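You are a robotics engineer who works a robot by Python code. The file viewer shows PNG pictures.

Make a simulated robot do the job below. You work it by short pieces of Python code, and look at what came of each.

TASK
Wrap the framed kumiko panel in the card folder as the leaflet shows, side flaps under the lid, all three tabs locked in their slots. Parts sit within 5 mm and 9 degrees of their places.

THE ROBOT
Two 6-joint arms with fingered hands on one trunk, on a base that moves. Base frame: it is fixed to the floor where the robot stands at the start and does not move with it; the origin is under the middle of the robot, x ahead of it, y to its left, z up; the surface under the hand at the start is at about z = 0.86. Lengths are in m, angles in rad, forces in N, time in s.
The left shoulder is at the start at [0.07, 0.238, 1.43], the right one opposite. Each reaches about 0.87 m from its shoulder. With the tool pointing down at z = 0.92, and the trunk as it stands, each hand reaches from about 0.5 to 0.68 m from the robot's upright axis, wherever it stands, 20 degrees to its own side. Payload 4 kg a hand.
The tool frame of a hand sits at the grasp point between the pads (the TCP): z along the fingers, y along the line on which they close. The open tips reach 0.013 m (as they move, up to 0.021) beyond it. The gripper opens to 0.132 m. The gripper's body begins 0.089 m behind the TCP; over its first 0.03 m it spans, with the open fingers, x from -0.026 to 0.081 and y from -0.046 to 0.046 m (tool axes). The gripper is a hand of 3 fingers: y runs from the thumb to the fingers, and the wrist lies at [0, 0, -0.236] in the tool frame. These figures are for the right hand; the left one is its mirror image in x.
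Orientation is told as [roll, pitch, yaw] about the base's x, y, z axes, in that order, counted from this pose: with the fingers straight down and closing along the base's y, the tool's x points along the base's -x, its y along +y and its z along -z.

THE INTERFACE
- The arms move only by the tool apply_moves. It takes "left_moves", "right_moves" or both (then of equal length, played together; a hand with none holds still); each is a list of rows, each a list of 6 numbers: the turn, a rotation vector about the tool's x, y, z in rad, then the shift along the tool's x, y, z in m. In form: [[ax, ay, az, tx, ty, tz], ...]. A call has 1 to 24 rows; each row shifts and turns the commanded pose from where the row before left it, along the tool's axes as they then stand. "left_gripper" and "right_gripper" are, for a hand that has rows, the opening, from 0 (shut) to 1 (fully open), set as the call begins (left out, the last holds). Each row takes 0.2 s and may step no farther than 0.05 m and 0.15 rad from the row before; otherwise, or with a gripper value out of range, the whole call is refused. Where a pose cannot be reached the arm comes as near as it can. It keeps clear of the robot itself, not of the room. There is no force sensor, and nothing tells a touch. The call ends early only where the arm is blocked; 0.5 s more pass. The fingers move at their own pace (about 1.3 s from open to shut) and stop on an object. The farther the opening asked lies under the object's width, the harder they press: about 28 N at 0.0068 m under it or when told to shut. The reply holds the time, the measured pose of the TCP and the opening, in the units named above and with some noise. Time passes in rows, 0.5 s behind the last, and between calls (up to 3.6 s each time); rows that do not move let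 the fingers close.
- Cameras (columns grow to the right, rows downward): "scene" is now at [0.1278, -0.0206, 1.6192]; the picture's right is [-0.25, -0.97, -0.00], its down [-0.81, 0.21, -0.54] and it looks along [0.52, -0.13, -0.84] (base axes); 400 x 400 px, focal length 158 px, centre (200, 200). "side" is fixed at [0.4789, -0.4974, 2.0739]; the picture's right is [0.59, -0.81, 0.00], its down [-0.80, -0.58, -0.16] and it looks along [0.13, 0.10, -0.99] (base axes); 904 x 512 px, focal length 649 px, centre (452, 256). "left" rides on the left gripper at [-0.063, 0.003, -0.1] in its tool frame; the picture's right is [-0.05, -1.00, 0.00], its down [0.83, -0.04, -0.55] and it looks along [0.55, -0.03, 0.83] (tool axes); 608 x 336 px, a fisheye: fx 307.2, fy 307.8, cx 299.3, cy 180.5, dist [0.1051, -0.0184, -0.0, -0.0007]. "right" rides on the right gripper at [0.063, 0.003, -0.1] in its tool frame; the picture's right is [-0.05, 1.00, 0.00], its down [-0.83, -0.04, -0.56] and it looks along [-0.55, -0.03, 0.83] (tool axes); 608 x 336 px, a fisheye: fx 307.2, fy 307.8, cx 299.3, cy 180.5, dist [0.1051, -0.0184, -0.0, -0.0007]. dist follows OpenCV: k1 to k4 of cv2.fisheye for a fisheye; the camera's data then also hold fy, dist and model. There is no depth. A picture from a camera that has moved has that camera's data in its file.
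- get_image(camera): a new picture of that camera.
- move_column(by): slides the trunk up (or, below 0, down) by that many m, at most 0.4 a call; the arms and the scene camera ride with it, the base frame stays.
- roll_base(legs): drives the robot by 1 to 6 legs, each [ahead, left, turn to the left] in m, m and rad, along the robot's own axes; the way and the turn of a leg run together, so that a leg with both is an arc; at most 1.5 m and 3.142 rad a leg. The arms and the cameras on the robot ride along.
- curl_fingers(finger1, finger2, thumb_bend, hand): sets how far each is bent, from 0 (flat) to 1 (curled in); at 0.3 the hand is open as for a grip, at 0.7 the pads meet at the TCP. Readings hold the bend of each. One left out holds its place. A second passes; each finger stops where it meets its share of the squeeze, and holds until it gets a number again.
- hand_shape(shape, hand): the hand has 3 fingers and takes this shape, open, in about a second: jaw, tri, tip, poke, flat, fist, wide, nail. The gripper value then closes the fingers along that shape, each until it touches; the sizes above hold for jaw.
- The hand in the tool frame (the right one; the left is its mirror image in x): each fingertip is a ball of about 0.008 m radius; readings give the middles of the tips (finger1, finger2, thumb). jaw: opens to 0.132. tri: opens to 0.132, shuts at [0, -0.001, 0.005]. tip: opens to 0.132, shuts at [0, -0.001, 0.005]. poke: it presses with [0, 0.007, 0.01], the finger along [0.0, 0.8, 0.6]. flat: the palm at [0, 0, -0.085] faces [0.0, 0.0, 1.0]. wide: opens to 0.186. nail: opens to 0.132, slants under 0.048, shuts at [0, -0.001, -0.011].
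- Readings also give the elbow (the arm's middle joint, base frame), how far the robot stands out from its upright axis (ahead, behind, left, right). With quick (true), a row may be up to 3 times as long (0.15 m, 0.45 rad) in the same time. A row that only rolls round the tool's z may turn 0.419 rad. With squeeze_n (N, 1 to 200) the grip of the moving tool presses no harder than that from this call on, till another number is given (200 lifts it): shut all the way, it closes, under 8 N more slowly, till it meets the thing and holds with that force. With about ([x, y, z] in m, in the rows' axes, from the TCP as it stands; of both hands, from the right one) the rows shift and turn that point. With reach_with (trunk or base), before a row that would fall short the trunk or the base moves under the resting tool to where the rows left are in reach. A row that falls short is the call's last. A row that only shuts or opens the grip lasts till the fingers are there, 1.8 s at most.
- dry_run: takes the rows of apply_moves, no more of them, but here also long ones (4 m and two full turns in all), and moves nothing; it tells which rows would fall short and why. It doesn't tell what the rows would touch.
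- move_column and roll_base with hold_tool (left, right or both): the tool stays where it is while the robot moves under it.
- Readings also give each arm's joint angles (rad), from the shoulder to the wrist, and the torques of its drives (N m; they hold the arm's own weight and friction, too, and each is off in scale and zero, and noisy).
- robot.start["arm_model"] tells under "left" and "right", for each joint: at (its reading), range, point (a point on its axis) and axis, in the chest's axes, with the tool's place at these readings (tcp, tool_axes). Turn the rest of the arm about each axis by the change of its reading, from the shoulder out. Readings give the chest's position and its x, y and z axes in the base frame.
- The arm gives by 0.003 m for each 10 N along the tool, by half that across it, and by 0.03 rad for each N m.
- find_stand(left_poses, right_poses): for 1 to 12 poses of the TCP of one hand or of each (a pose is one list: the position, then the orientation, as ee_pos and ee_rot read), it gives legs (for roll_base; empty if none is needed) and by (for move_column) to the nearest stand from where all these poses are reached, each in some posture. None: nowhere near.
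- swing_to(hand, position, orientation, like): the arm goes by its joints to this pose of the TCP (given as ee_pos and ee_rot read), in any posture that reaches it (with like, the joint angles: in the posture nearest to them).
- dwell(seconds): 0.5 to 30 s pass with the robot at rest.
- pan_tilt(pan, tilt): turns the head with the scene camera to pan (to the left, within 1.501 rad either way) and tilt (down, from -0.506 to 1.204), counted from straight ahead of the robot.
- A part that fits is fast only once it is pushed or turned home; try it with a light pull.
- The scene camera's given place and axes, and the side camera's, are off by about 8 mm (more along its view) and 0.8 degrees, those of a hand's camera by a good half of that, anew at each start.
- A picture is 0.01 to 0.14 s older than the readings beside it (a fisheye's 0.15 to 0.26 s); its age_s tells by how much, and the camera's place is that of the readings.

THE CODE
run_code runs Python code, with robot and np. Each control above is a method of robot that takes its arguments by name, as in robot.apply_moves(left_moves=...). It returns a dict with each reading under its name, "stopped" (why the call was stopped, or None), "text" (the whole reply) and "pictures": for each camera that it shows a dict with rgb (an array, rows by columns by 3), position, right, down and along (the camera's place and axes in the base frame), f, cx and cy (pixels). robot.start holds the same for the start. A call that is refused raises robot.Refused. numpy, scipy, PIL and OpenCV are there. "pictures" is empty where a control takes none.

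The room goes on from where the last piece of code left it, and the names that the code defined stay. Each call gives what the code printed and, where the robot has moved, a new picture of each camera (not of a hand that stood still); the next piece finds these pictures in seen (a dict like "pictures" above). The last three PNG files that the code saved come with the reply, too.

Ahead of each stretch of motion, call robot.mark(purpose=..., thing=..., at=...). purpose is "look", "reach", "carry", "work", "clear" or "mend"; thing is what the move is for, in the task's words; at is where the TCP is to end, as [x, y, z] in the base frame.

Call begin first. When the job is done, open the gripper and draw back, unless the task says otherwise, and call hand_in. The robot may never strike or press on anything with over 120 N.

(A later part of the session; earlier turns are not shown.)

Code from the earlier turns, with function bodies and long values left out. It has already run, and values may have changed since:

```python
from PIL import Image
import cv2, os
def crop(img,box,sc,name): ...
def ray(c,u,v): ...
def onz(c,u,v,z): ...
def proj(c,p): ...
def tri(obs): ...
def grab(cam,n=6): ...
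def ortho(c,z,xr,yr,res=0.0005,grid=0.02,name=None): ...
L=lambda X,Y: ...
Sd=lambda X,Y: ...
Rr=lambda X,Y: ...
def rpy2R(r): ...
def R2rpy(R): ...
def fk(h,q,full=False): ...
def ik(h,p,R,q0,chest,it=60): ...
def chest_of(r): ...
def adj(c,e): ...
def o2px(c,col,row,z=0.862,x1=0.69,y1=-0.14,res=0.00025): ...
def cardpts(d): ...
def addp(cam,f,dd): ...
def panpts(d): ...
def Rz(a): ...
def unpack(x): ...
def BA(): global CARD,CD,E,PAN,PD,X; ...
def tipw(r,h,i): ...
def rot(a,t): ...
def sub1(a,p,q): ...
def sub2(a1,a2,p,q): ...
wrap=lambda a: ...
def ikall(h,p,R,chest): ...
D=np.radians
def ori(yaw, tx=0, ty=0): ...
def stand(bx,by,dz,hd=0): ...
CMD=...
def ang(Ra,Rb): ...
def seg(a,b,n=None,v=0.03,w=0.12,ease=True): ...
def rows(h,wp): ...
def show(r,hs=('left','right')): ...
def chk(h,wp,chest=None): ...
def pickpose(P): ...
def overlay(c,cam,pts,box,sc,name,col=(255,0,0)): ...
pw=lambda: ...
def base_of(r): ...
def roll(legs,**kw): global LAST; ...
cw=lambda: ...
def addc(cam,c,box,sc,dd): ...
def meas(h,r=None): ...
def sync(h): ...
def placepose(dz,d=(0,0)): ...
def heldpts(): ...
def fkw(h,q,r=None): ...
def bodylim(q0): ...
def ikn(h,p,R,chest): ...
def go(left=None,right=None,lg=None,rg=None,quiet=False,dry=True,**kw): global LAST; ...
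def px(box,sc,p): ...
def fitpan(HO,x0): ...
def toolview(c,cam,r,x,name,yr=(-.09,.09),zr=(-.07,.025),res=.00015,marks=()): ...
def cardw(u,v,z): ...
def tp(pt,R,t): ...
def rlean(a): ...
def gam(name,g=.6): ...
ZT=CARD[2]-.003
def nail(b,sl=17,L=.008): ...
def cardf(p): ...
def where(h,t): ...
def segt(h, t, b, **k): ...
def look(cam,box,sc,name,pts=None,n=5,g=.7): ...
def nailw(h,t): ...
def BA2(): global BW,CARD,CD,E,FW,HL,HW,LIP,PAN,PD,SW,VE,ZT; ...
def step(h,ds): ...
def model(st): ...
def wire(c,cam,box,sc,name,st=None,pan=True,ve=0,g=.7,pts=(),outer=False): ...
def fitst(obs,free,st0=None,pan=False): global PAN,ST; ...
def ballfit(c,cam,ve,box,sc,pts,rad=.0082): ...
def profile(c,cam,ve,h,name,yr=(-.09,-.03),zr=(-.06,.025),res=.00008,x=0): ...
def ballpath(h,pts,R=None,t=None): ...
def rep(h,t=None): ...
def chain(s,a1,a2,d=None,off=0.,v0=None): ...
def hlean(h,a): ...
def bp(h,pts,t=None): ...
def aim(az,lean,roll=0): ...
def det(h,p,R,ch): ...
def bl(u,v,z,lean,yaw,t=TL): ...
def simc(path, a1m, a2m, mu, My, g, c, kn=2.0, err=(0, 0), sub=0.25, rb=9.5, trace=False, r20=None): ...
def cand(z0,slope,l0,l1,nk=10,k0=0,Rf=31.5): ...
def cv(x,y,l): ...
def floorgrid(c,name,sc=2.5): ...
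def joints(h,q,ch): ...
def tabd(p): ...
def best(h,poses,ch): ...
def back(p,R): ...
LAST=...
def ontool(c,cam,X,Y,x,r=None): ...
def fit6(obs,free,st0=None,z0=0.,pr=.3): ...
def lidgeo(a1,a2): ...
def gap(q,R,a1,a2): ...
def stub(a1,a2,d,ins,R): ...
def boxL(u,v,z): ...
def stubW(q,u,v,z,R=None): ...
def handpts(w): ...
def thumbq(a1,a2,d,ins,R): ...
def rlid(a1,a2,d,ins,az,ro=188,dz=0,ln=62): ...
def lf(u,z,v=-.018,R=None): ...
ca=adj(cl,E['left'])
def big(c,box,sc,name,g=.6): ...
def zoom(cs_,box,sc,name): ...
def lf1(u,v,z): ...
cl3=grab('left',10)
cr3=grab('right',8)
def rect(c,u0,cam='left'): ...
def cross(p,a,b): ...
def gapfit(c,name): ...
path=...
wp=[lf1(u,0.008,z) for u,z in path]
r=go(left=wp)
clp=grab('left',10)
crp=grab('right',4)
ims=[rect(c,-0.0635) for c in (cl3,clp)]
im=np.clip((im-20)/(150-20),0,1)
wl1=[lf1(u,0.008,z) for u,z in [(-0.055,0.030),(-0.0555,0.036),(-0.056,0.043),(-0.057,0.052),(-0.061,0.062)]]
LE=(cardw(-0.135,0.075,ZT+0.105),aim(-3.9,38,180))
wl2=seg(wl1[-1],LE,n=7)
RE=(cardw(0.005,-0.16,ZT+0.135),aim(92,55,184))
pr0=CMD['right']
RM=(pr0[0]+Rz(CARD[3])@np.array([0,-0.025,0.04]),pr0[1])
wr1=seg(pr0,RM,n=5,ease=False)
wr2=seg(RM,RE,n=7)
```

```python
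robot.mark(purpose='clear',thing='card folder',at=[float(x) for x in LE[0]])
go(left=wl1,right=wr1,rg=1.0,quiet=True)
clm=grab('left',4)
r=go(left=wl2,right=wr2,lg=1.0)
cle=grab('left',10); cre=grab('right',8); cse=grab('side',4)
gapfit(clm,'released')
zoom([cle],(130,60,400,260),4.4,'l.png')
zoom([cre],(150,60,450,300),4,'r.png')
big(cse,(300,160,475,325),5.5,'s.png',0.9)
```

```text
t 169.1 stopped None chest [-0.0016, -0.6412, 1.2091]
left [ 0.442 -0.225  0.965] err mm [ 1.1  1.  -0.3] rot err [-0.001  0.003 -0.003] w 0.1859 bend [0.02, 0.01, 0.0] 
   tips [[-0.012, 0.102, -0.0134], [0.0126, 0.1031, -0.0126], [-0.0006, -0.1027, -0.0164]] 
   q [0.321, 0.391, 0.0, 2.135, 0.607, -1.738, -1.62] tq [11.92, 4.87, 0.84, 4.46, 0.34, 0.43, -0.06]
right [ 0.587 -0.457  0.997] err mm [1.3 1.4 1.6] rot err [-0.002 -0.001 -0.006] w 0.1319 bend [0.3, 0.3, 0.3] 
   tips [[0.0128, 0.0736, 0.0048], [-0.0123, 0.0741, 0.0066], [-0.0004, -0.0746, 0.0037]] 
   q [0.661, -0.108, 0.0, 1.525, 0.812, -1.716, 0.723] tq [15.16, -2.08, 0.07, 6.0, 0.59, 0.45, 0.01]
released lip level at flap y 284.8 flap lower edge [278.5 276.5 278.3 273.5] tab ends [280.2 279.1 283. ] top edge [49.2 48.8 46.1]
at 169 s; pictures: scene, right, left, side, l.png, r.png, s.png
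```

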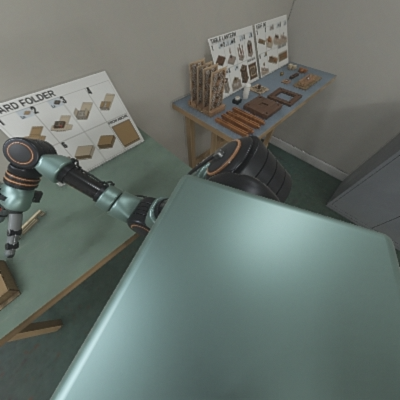

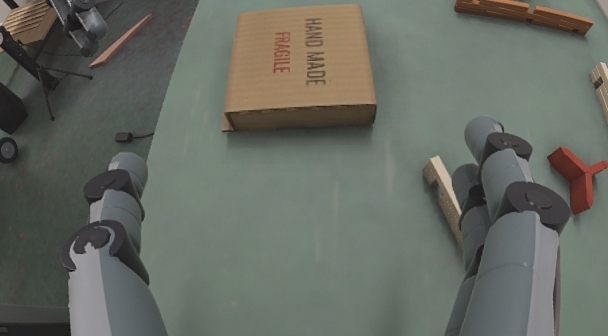

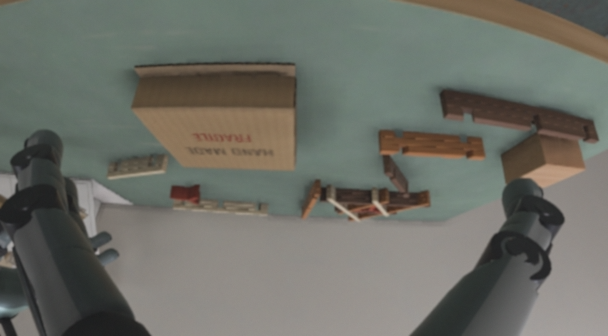

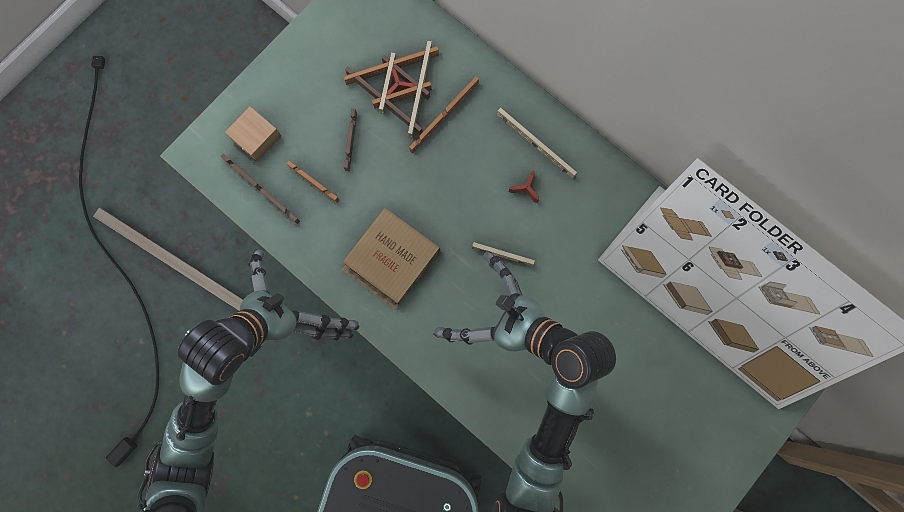

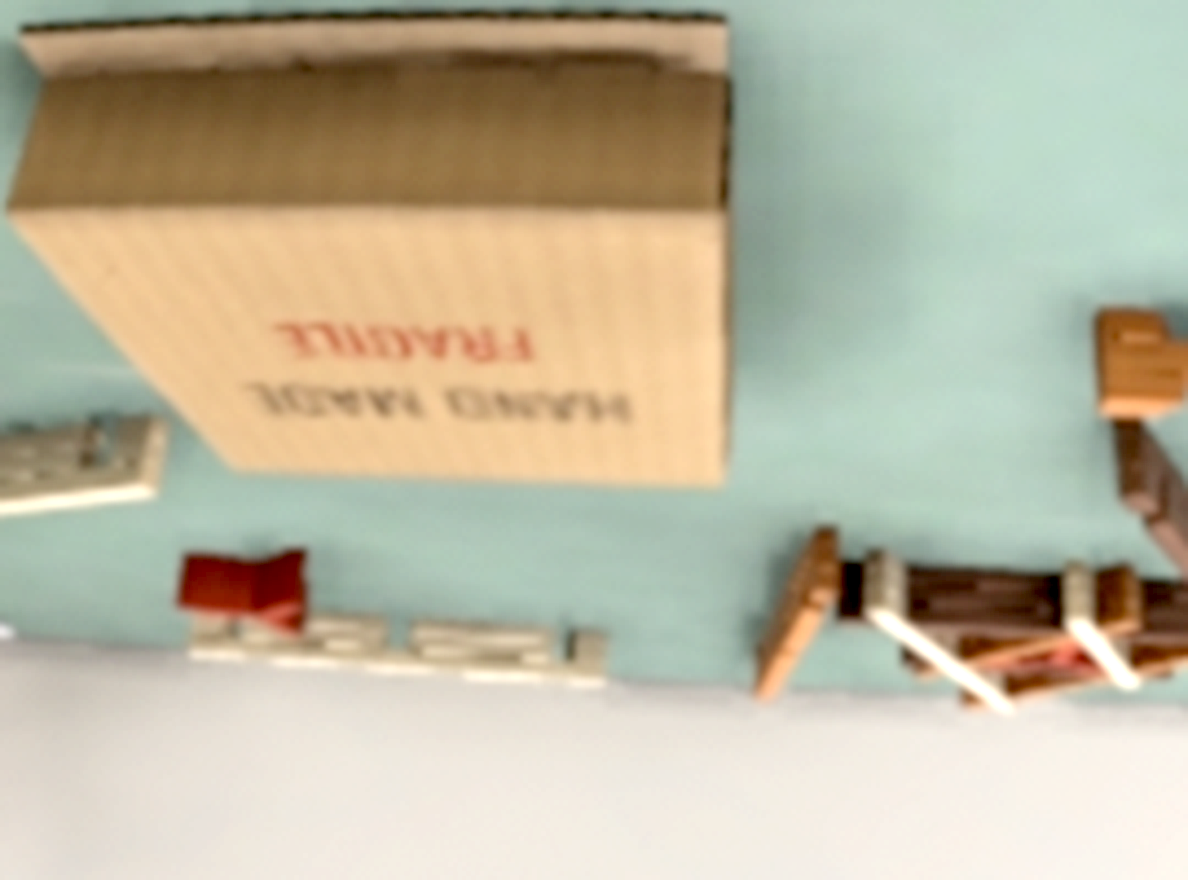

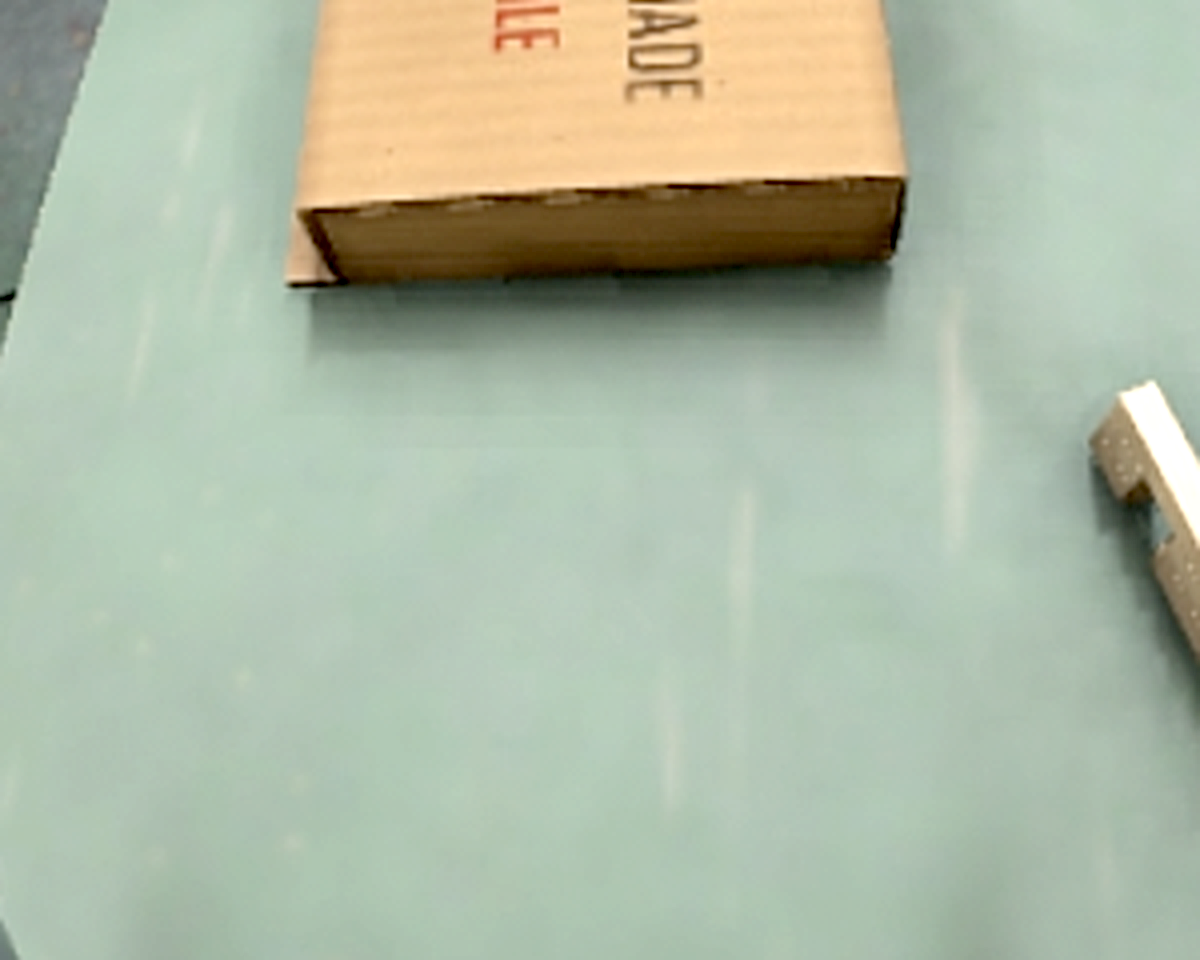

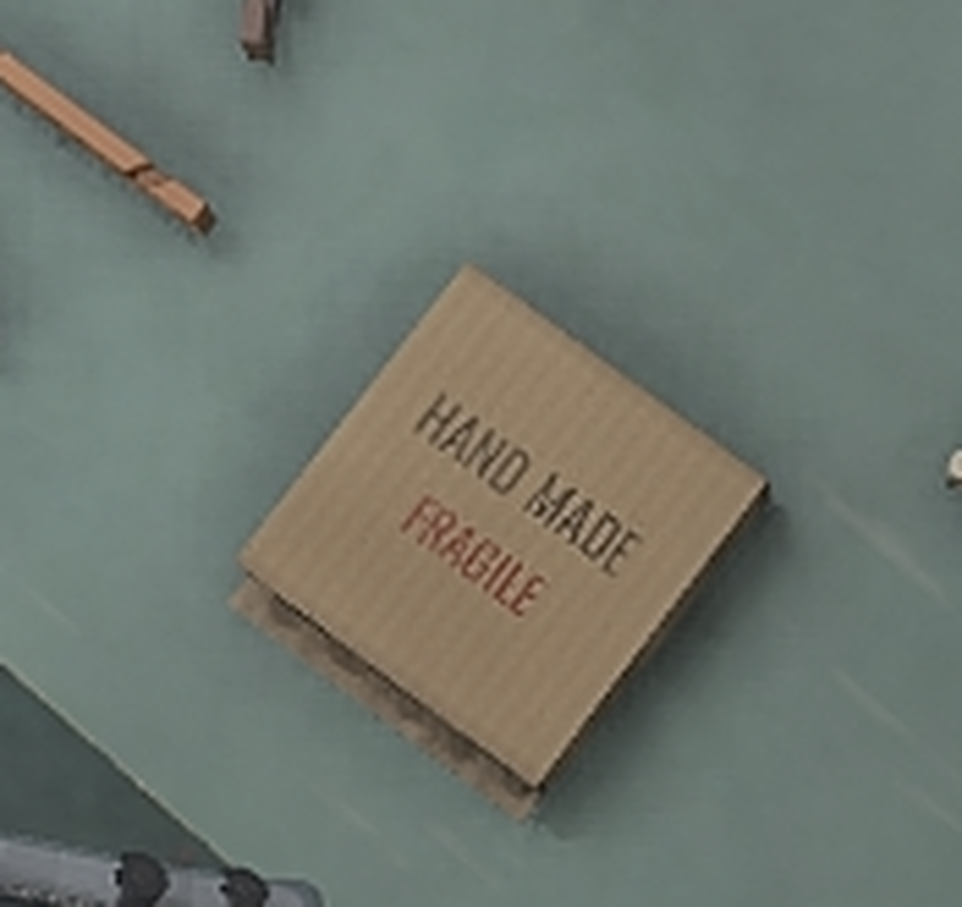

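```python
robot.dwell(seconds=4)
cle2=grab('left',10); cre2=grab('right',8); cse2=grab('side',4)
def rect_side(c,v0):
    ca_=adj(c,E['right']); us=np.arange(-0.09,0.08,0.000143); zs=np.arange(0.045,-0.008,-0.000143)
    U,Z=np.meshgrid(us,zs); V=v0-(U-0.002)*np.tan(D(1.8))
    P=np.array([cardw(0,0,ZT)])+np.stack([U,V,Z],-1).reshape(-1,3)@Rz(CARD[3]).T
    q=proj(ca_,P).reshape(*V.shape,2).astype(np.float32)
    return cv2.remap(c['rgb'],q[...,0],q[...,1],cv2.INTER_CUBIC)
im=np.vstack([rect_side(c,-0.057) for c in (cre,cre2)]).astype(float)
Image.fromarray((255*np.clip(im/170,0,1)**.7).astype(np.uint8)).save('r.png')
im=np.vstack([rect(c,-0.0635) for c in (cle,cle2)]).astype(float)
Image.fromarray((255*np.clip((im-20)/130,0,1)).astype(np.uint8)).save('l.png')
s0=robot.start['pictures']['side']['rgb']
Image.fromarray(np.vstack([s0[:420,100:],cse2['rgb'][:420,100:]])).resize((1206,1260),Image.LANCZOS).save('s.png')
```

```text
at 173 s; pictures: scene, side, r.png, l.png, s.png
```

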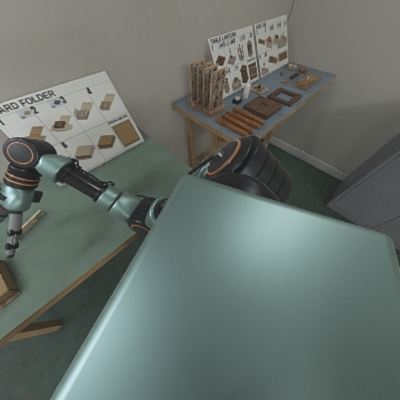

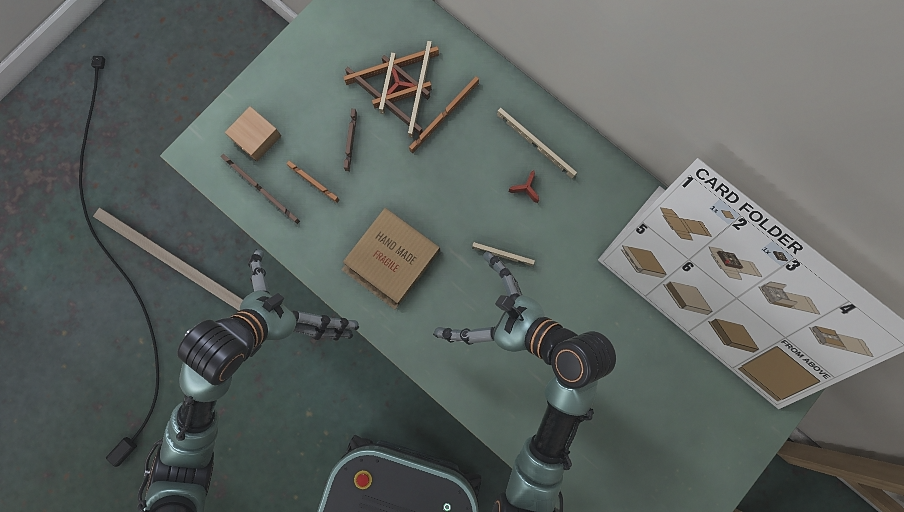

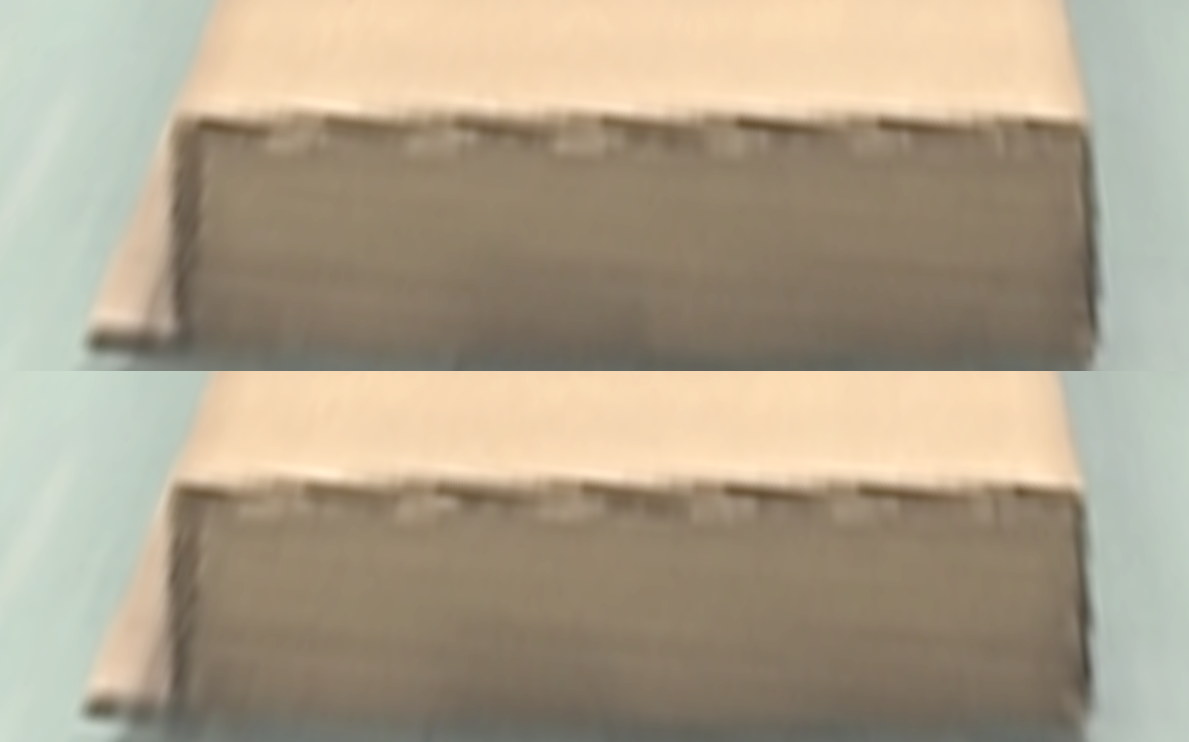

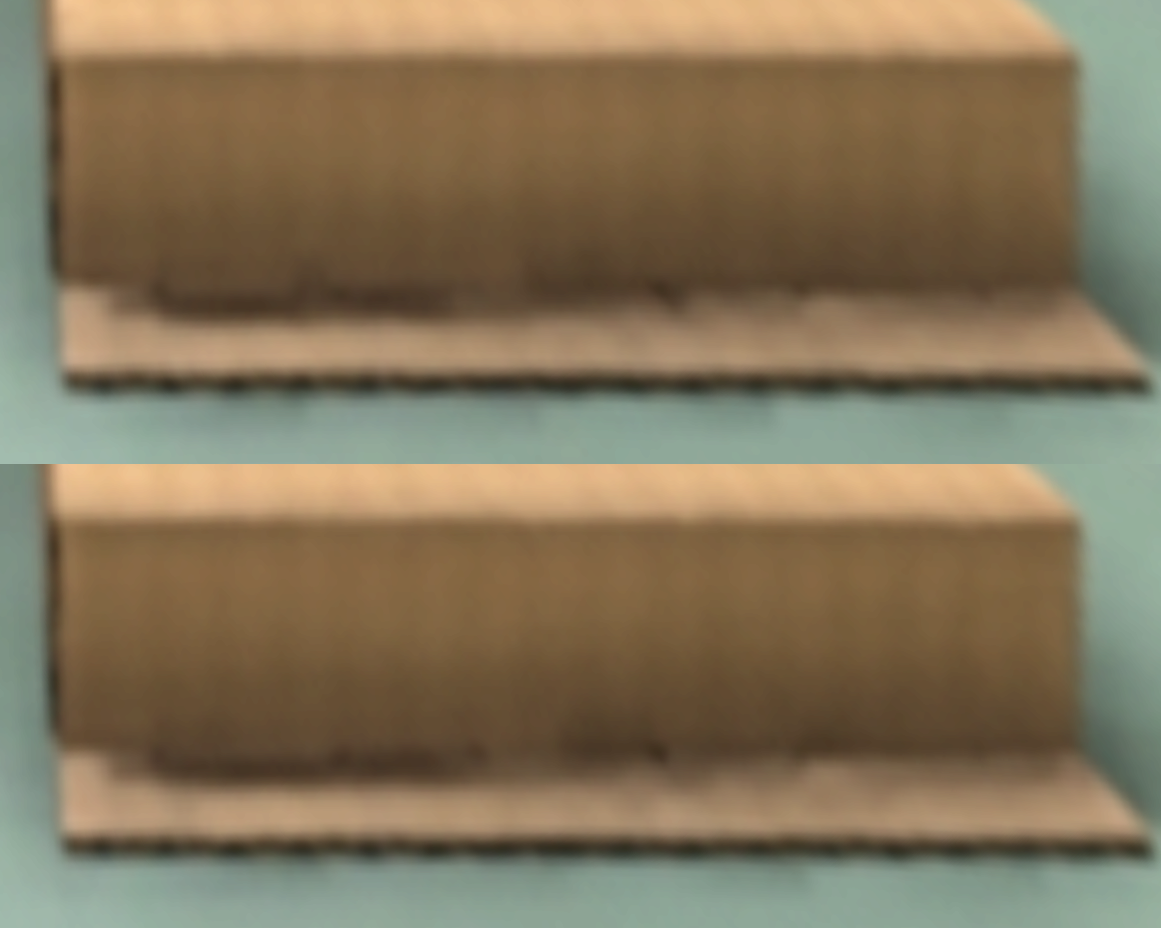

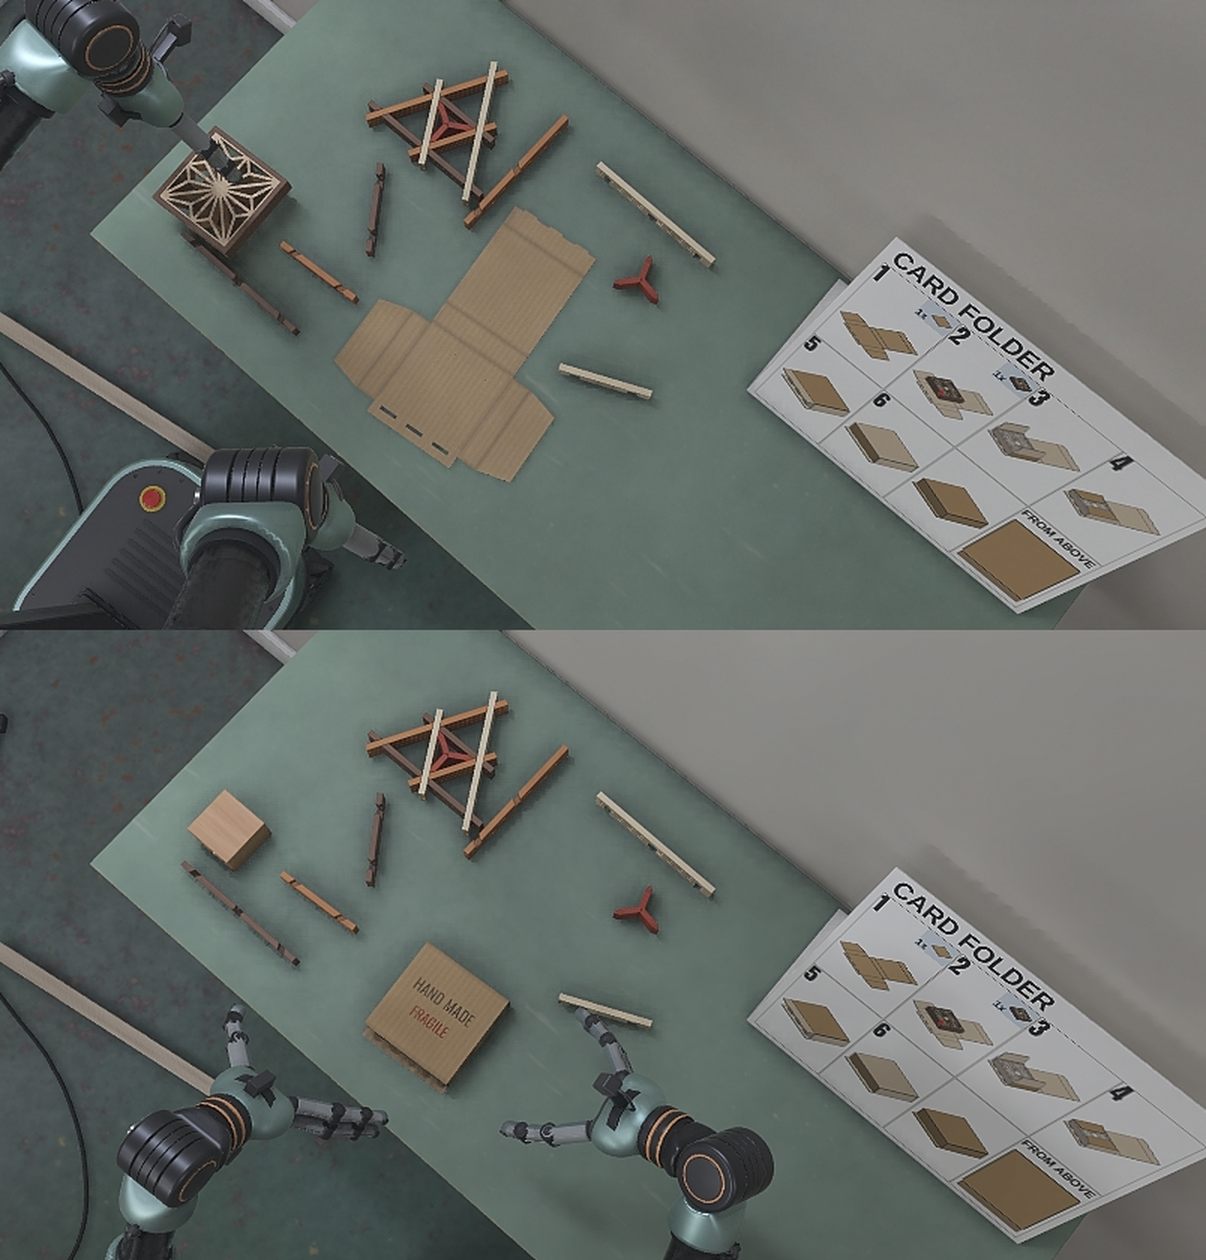

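Request:
hand_in()

```text
Handed in.
```

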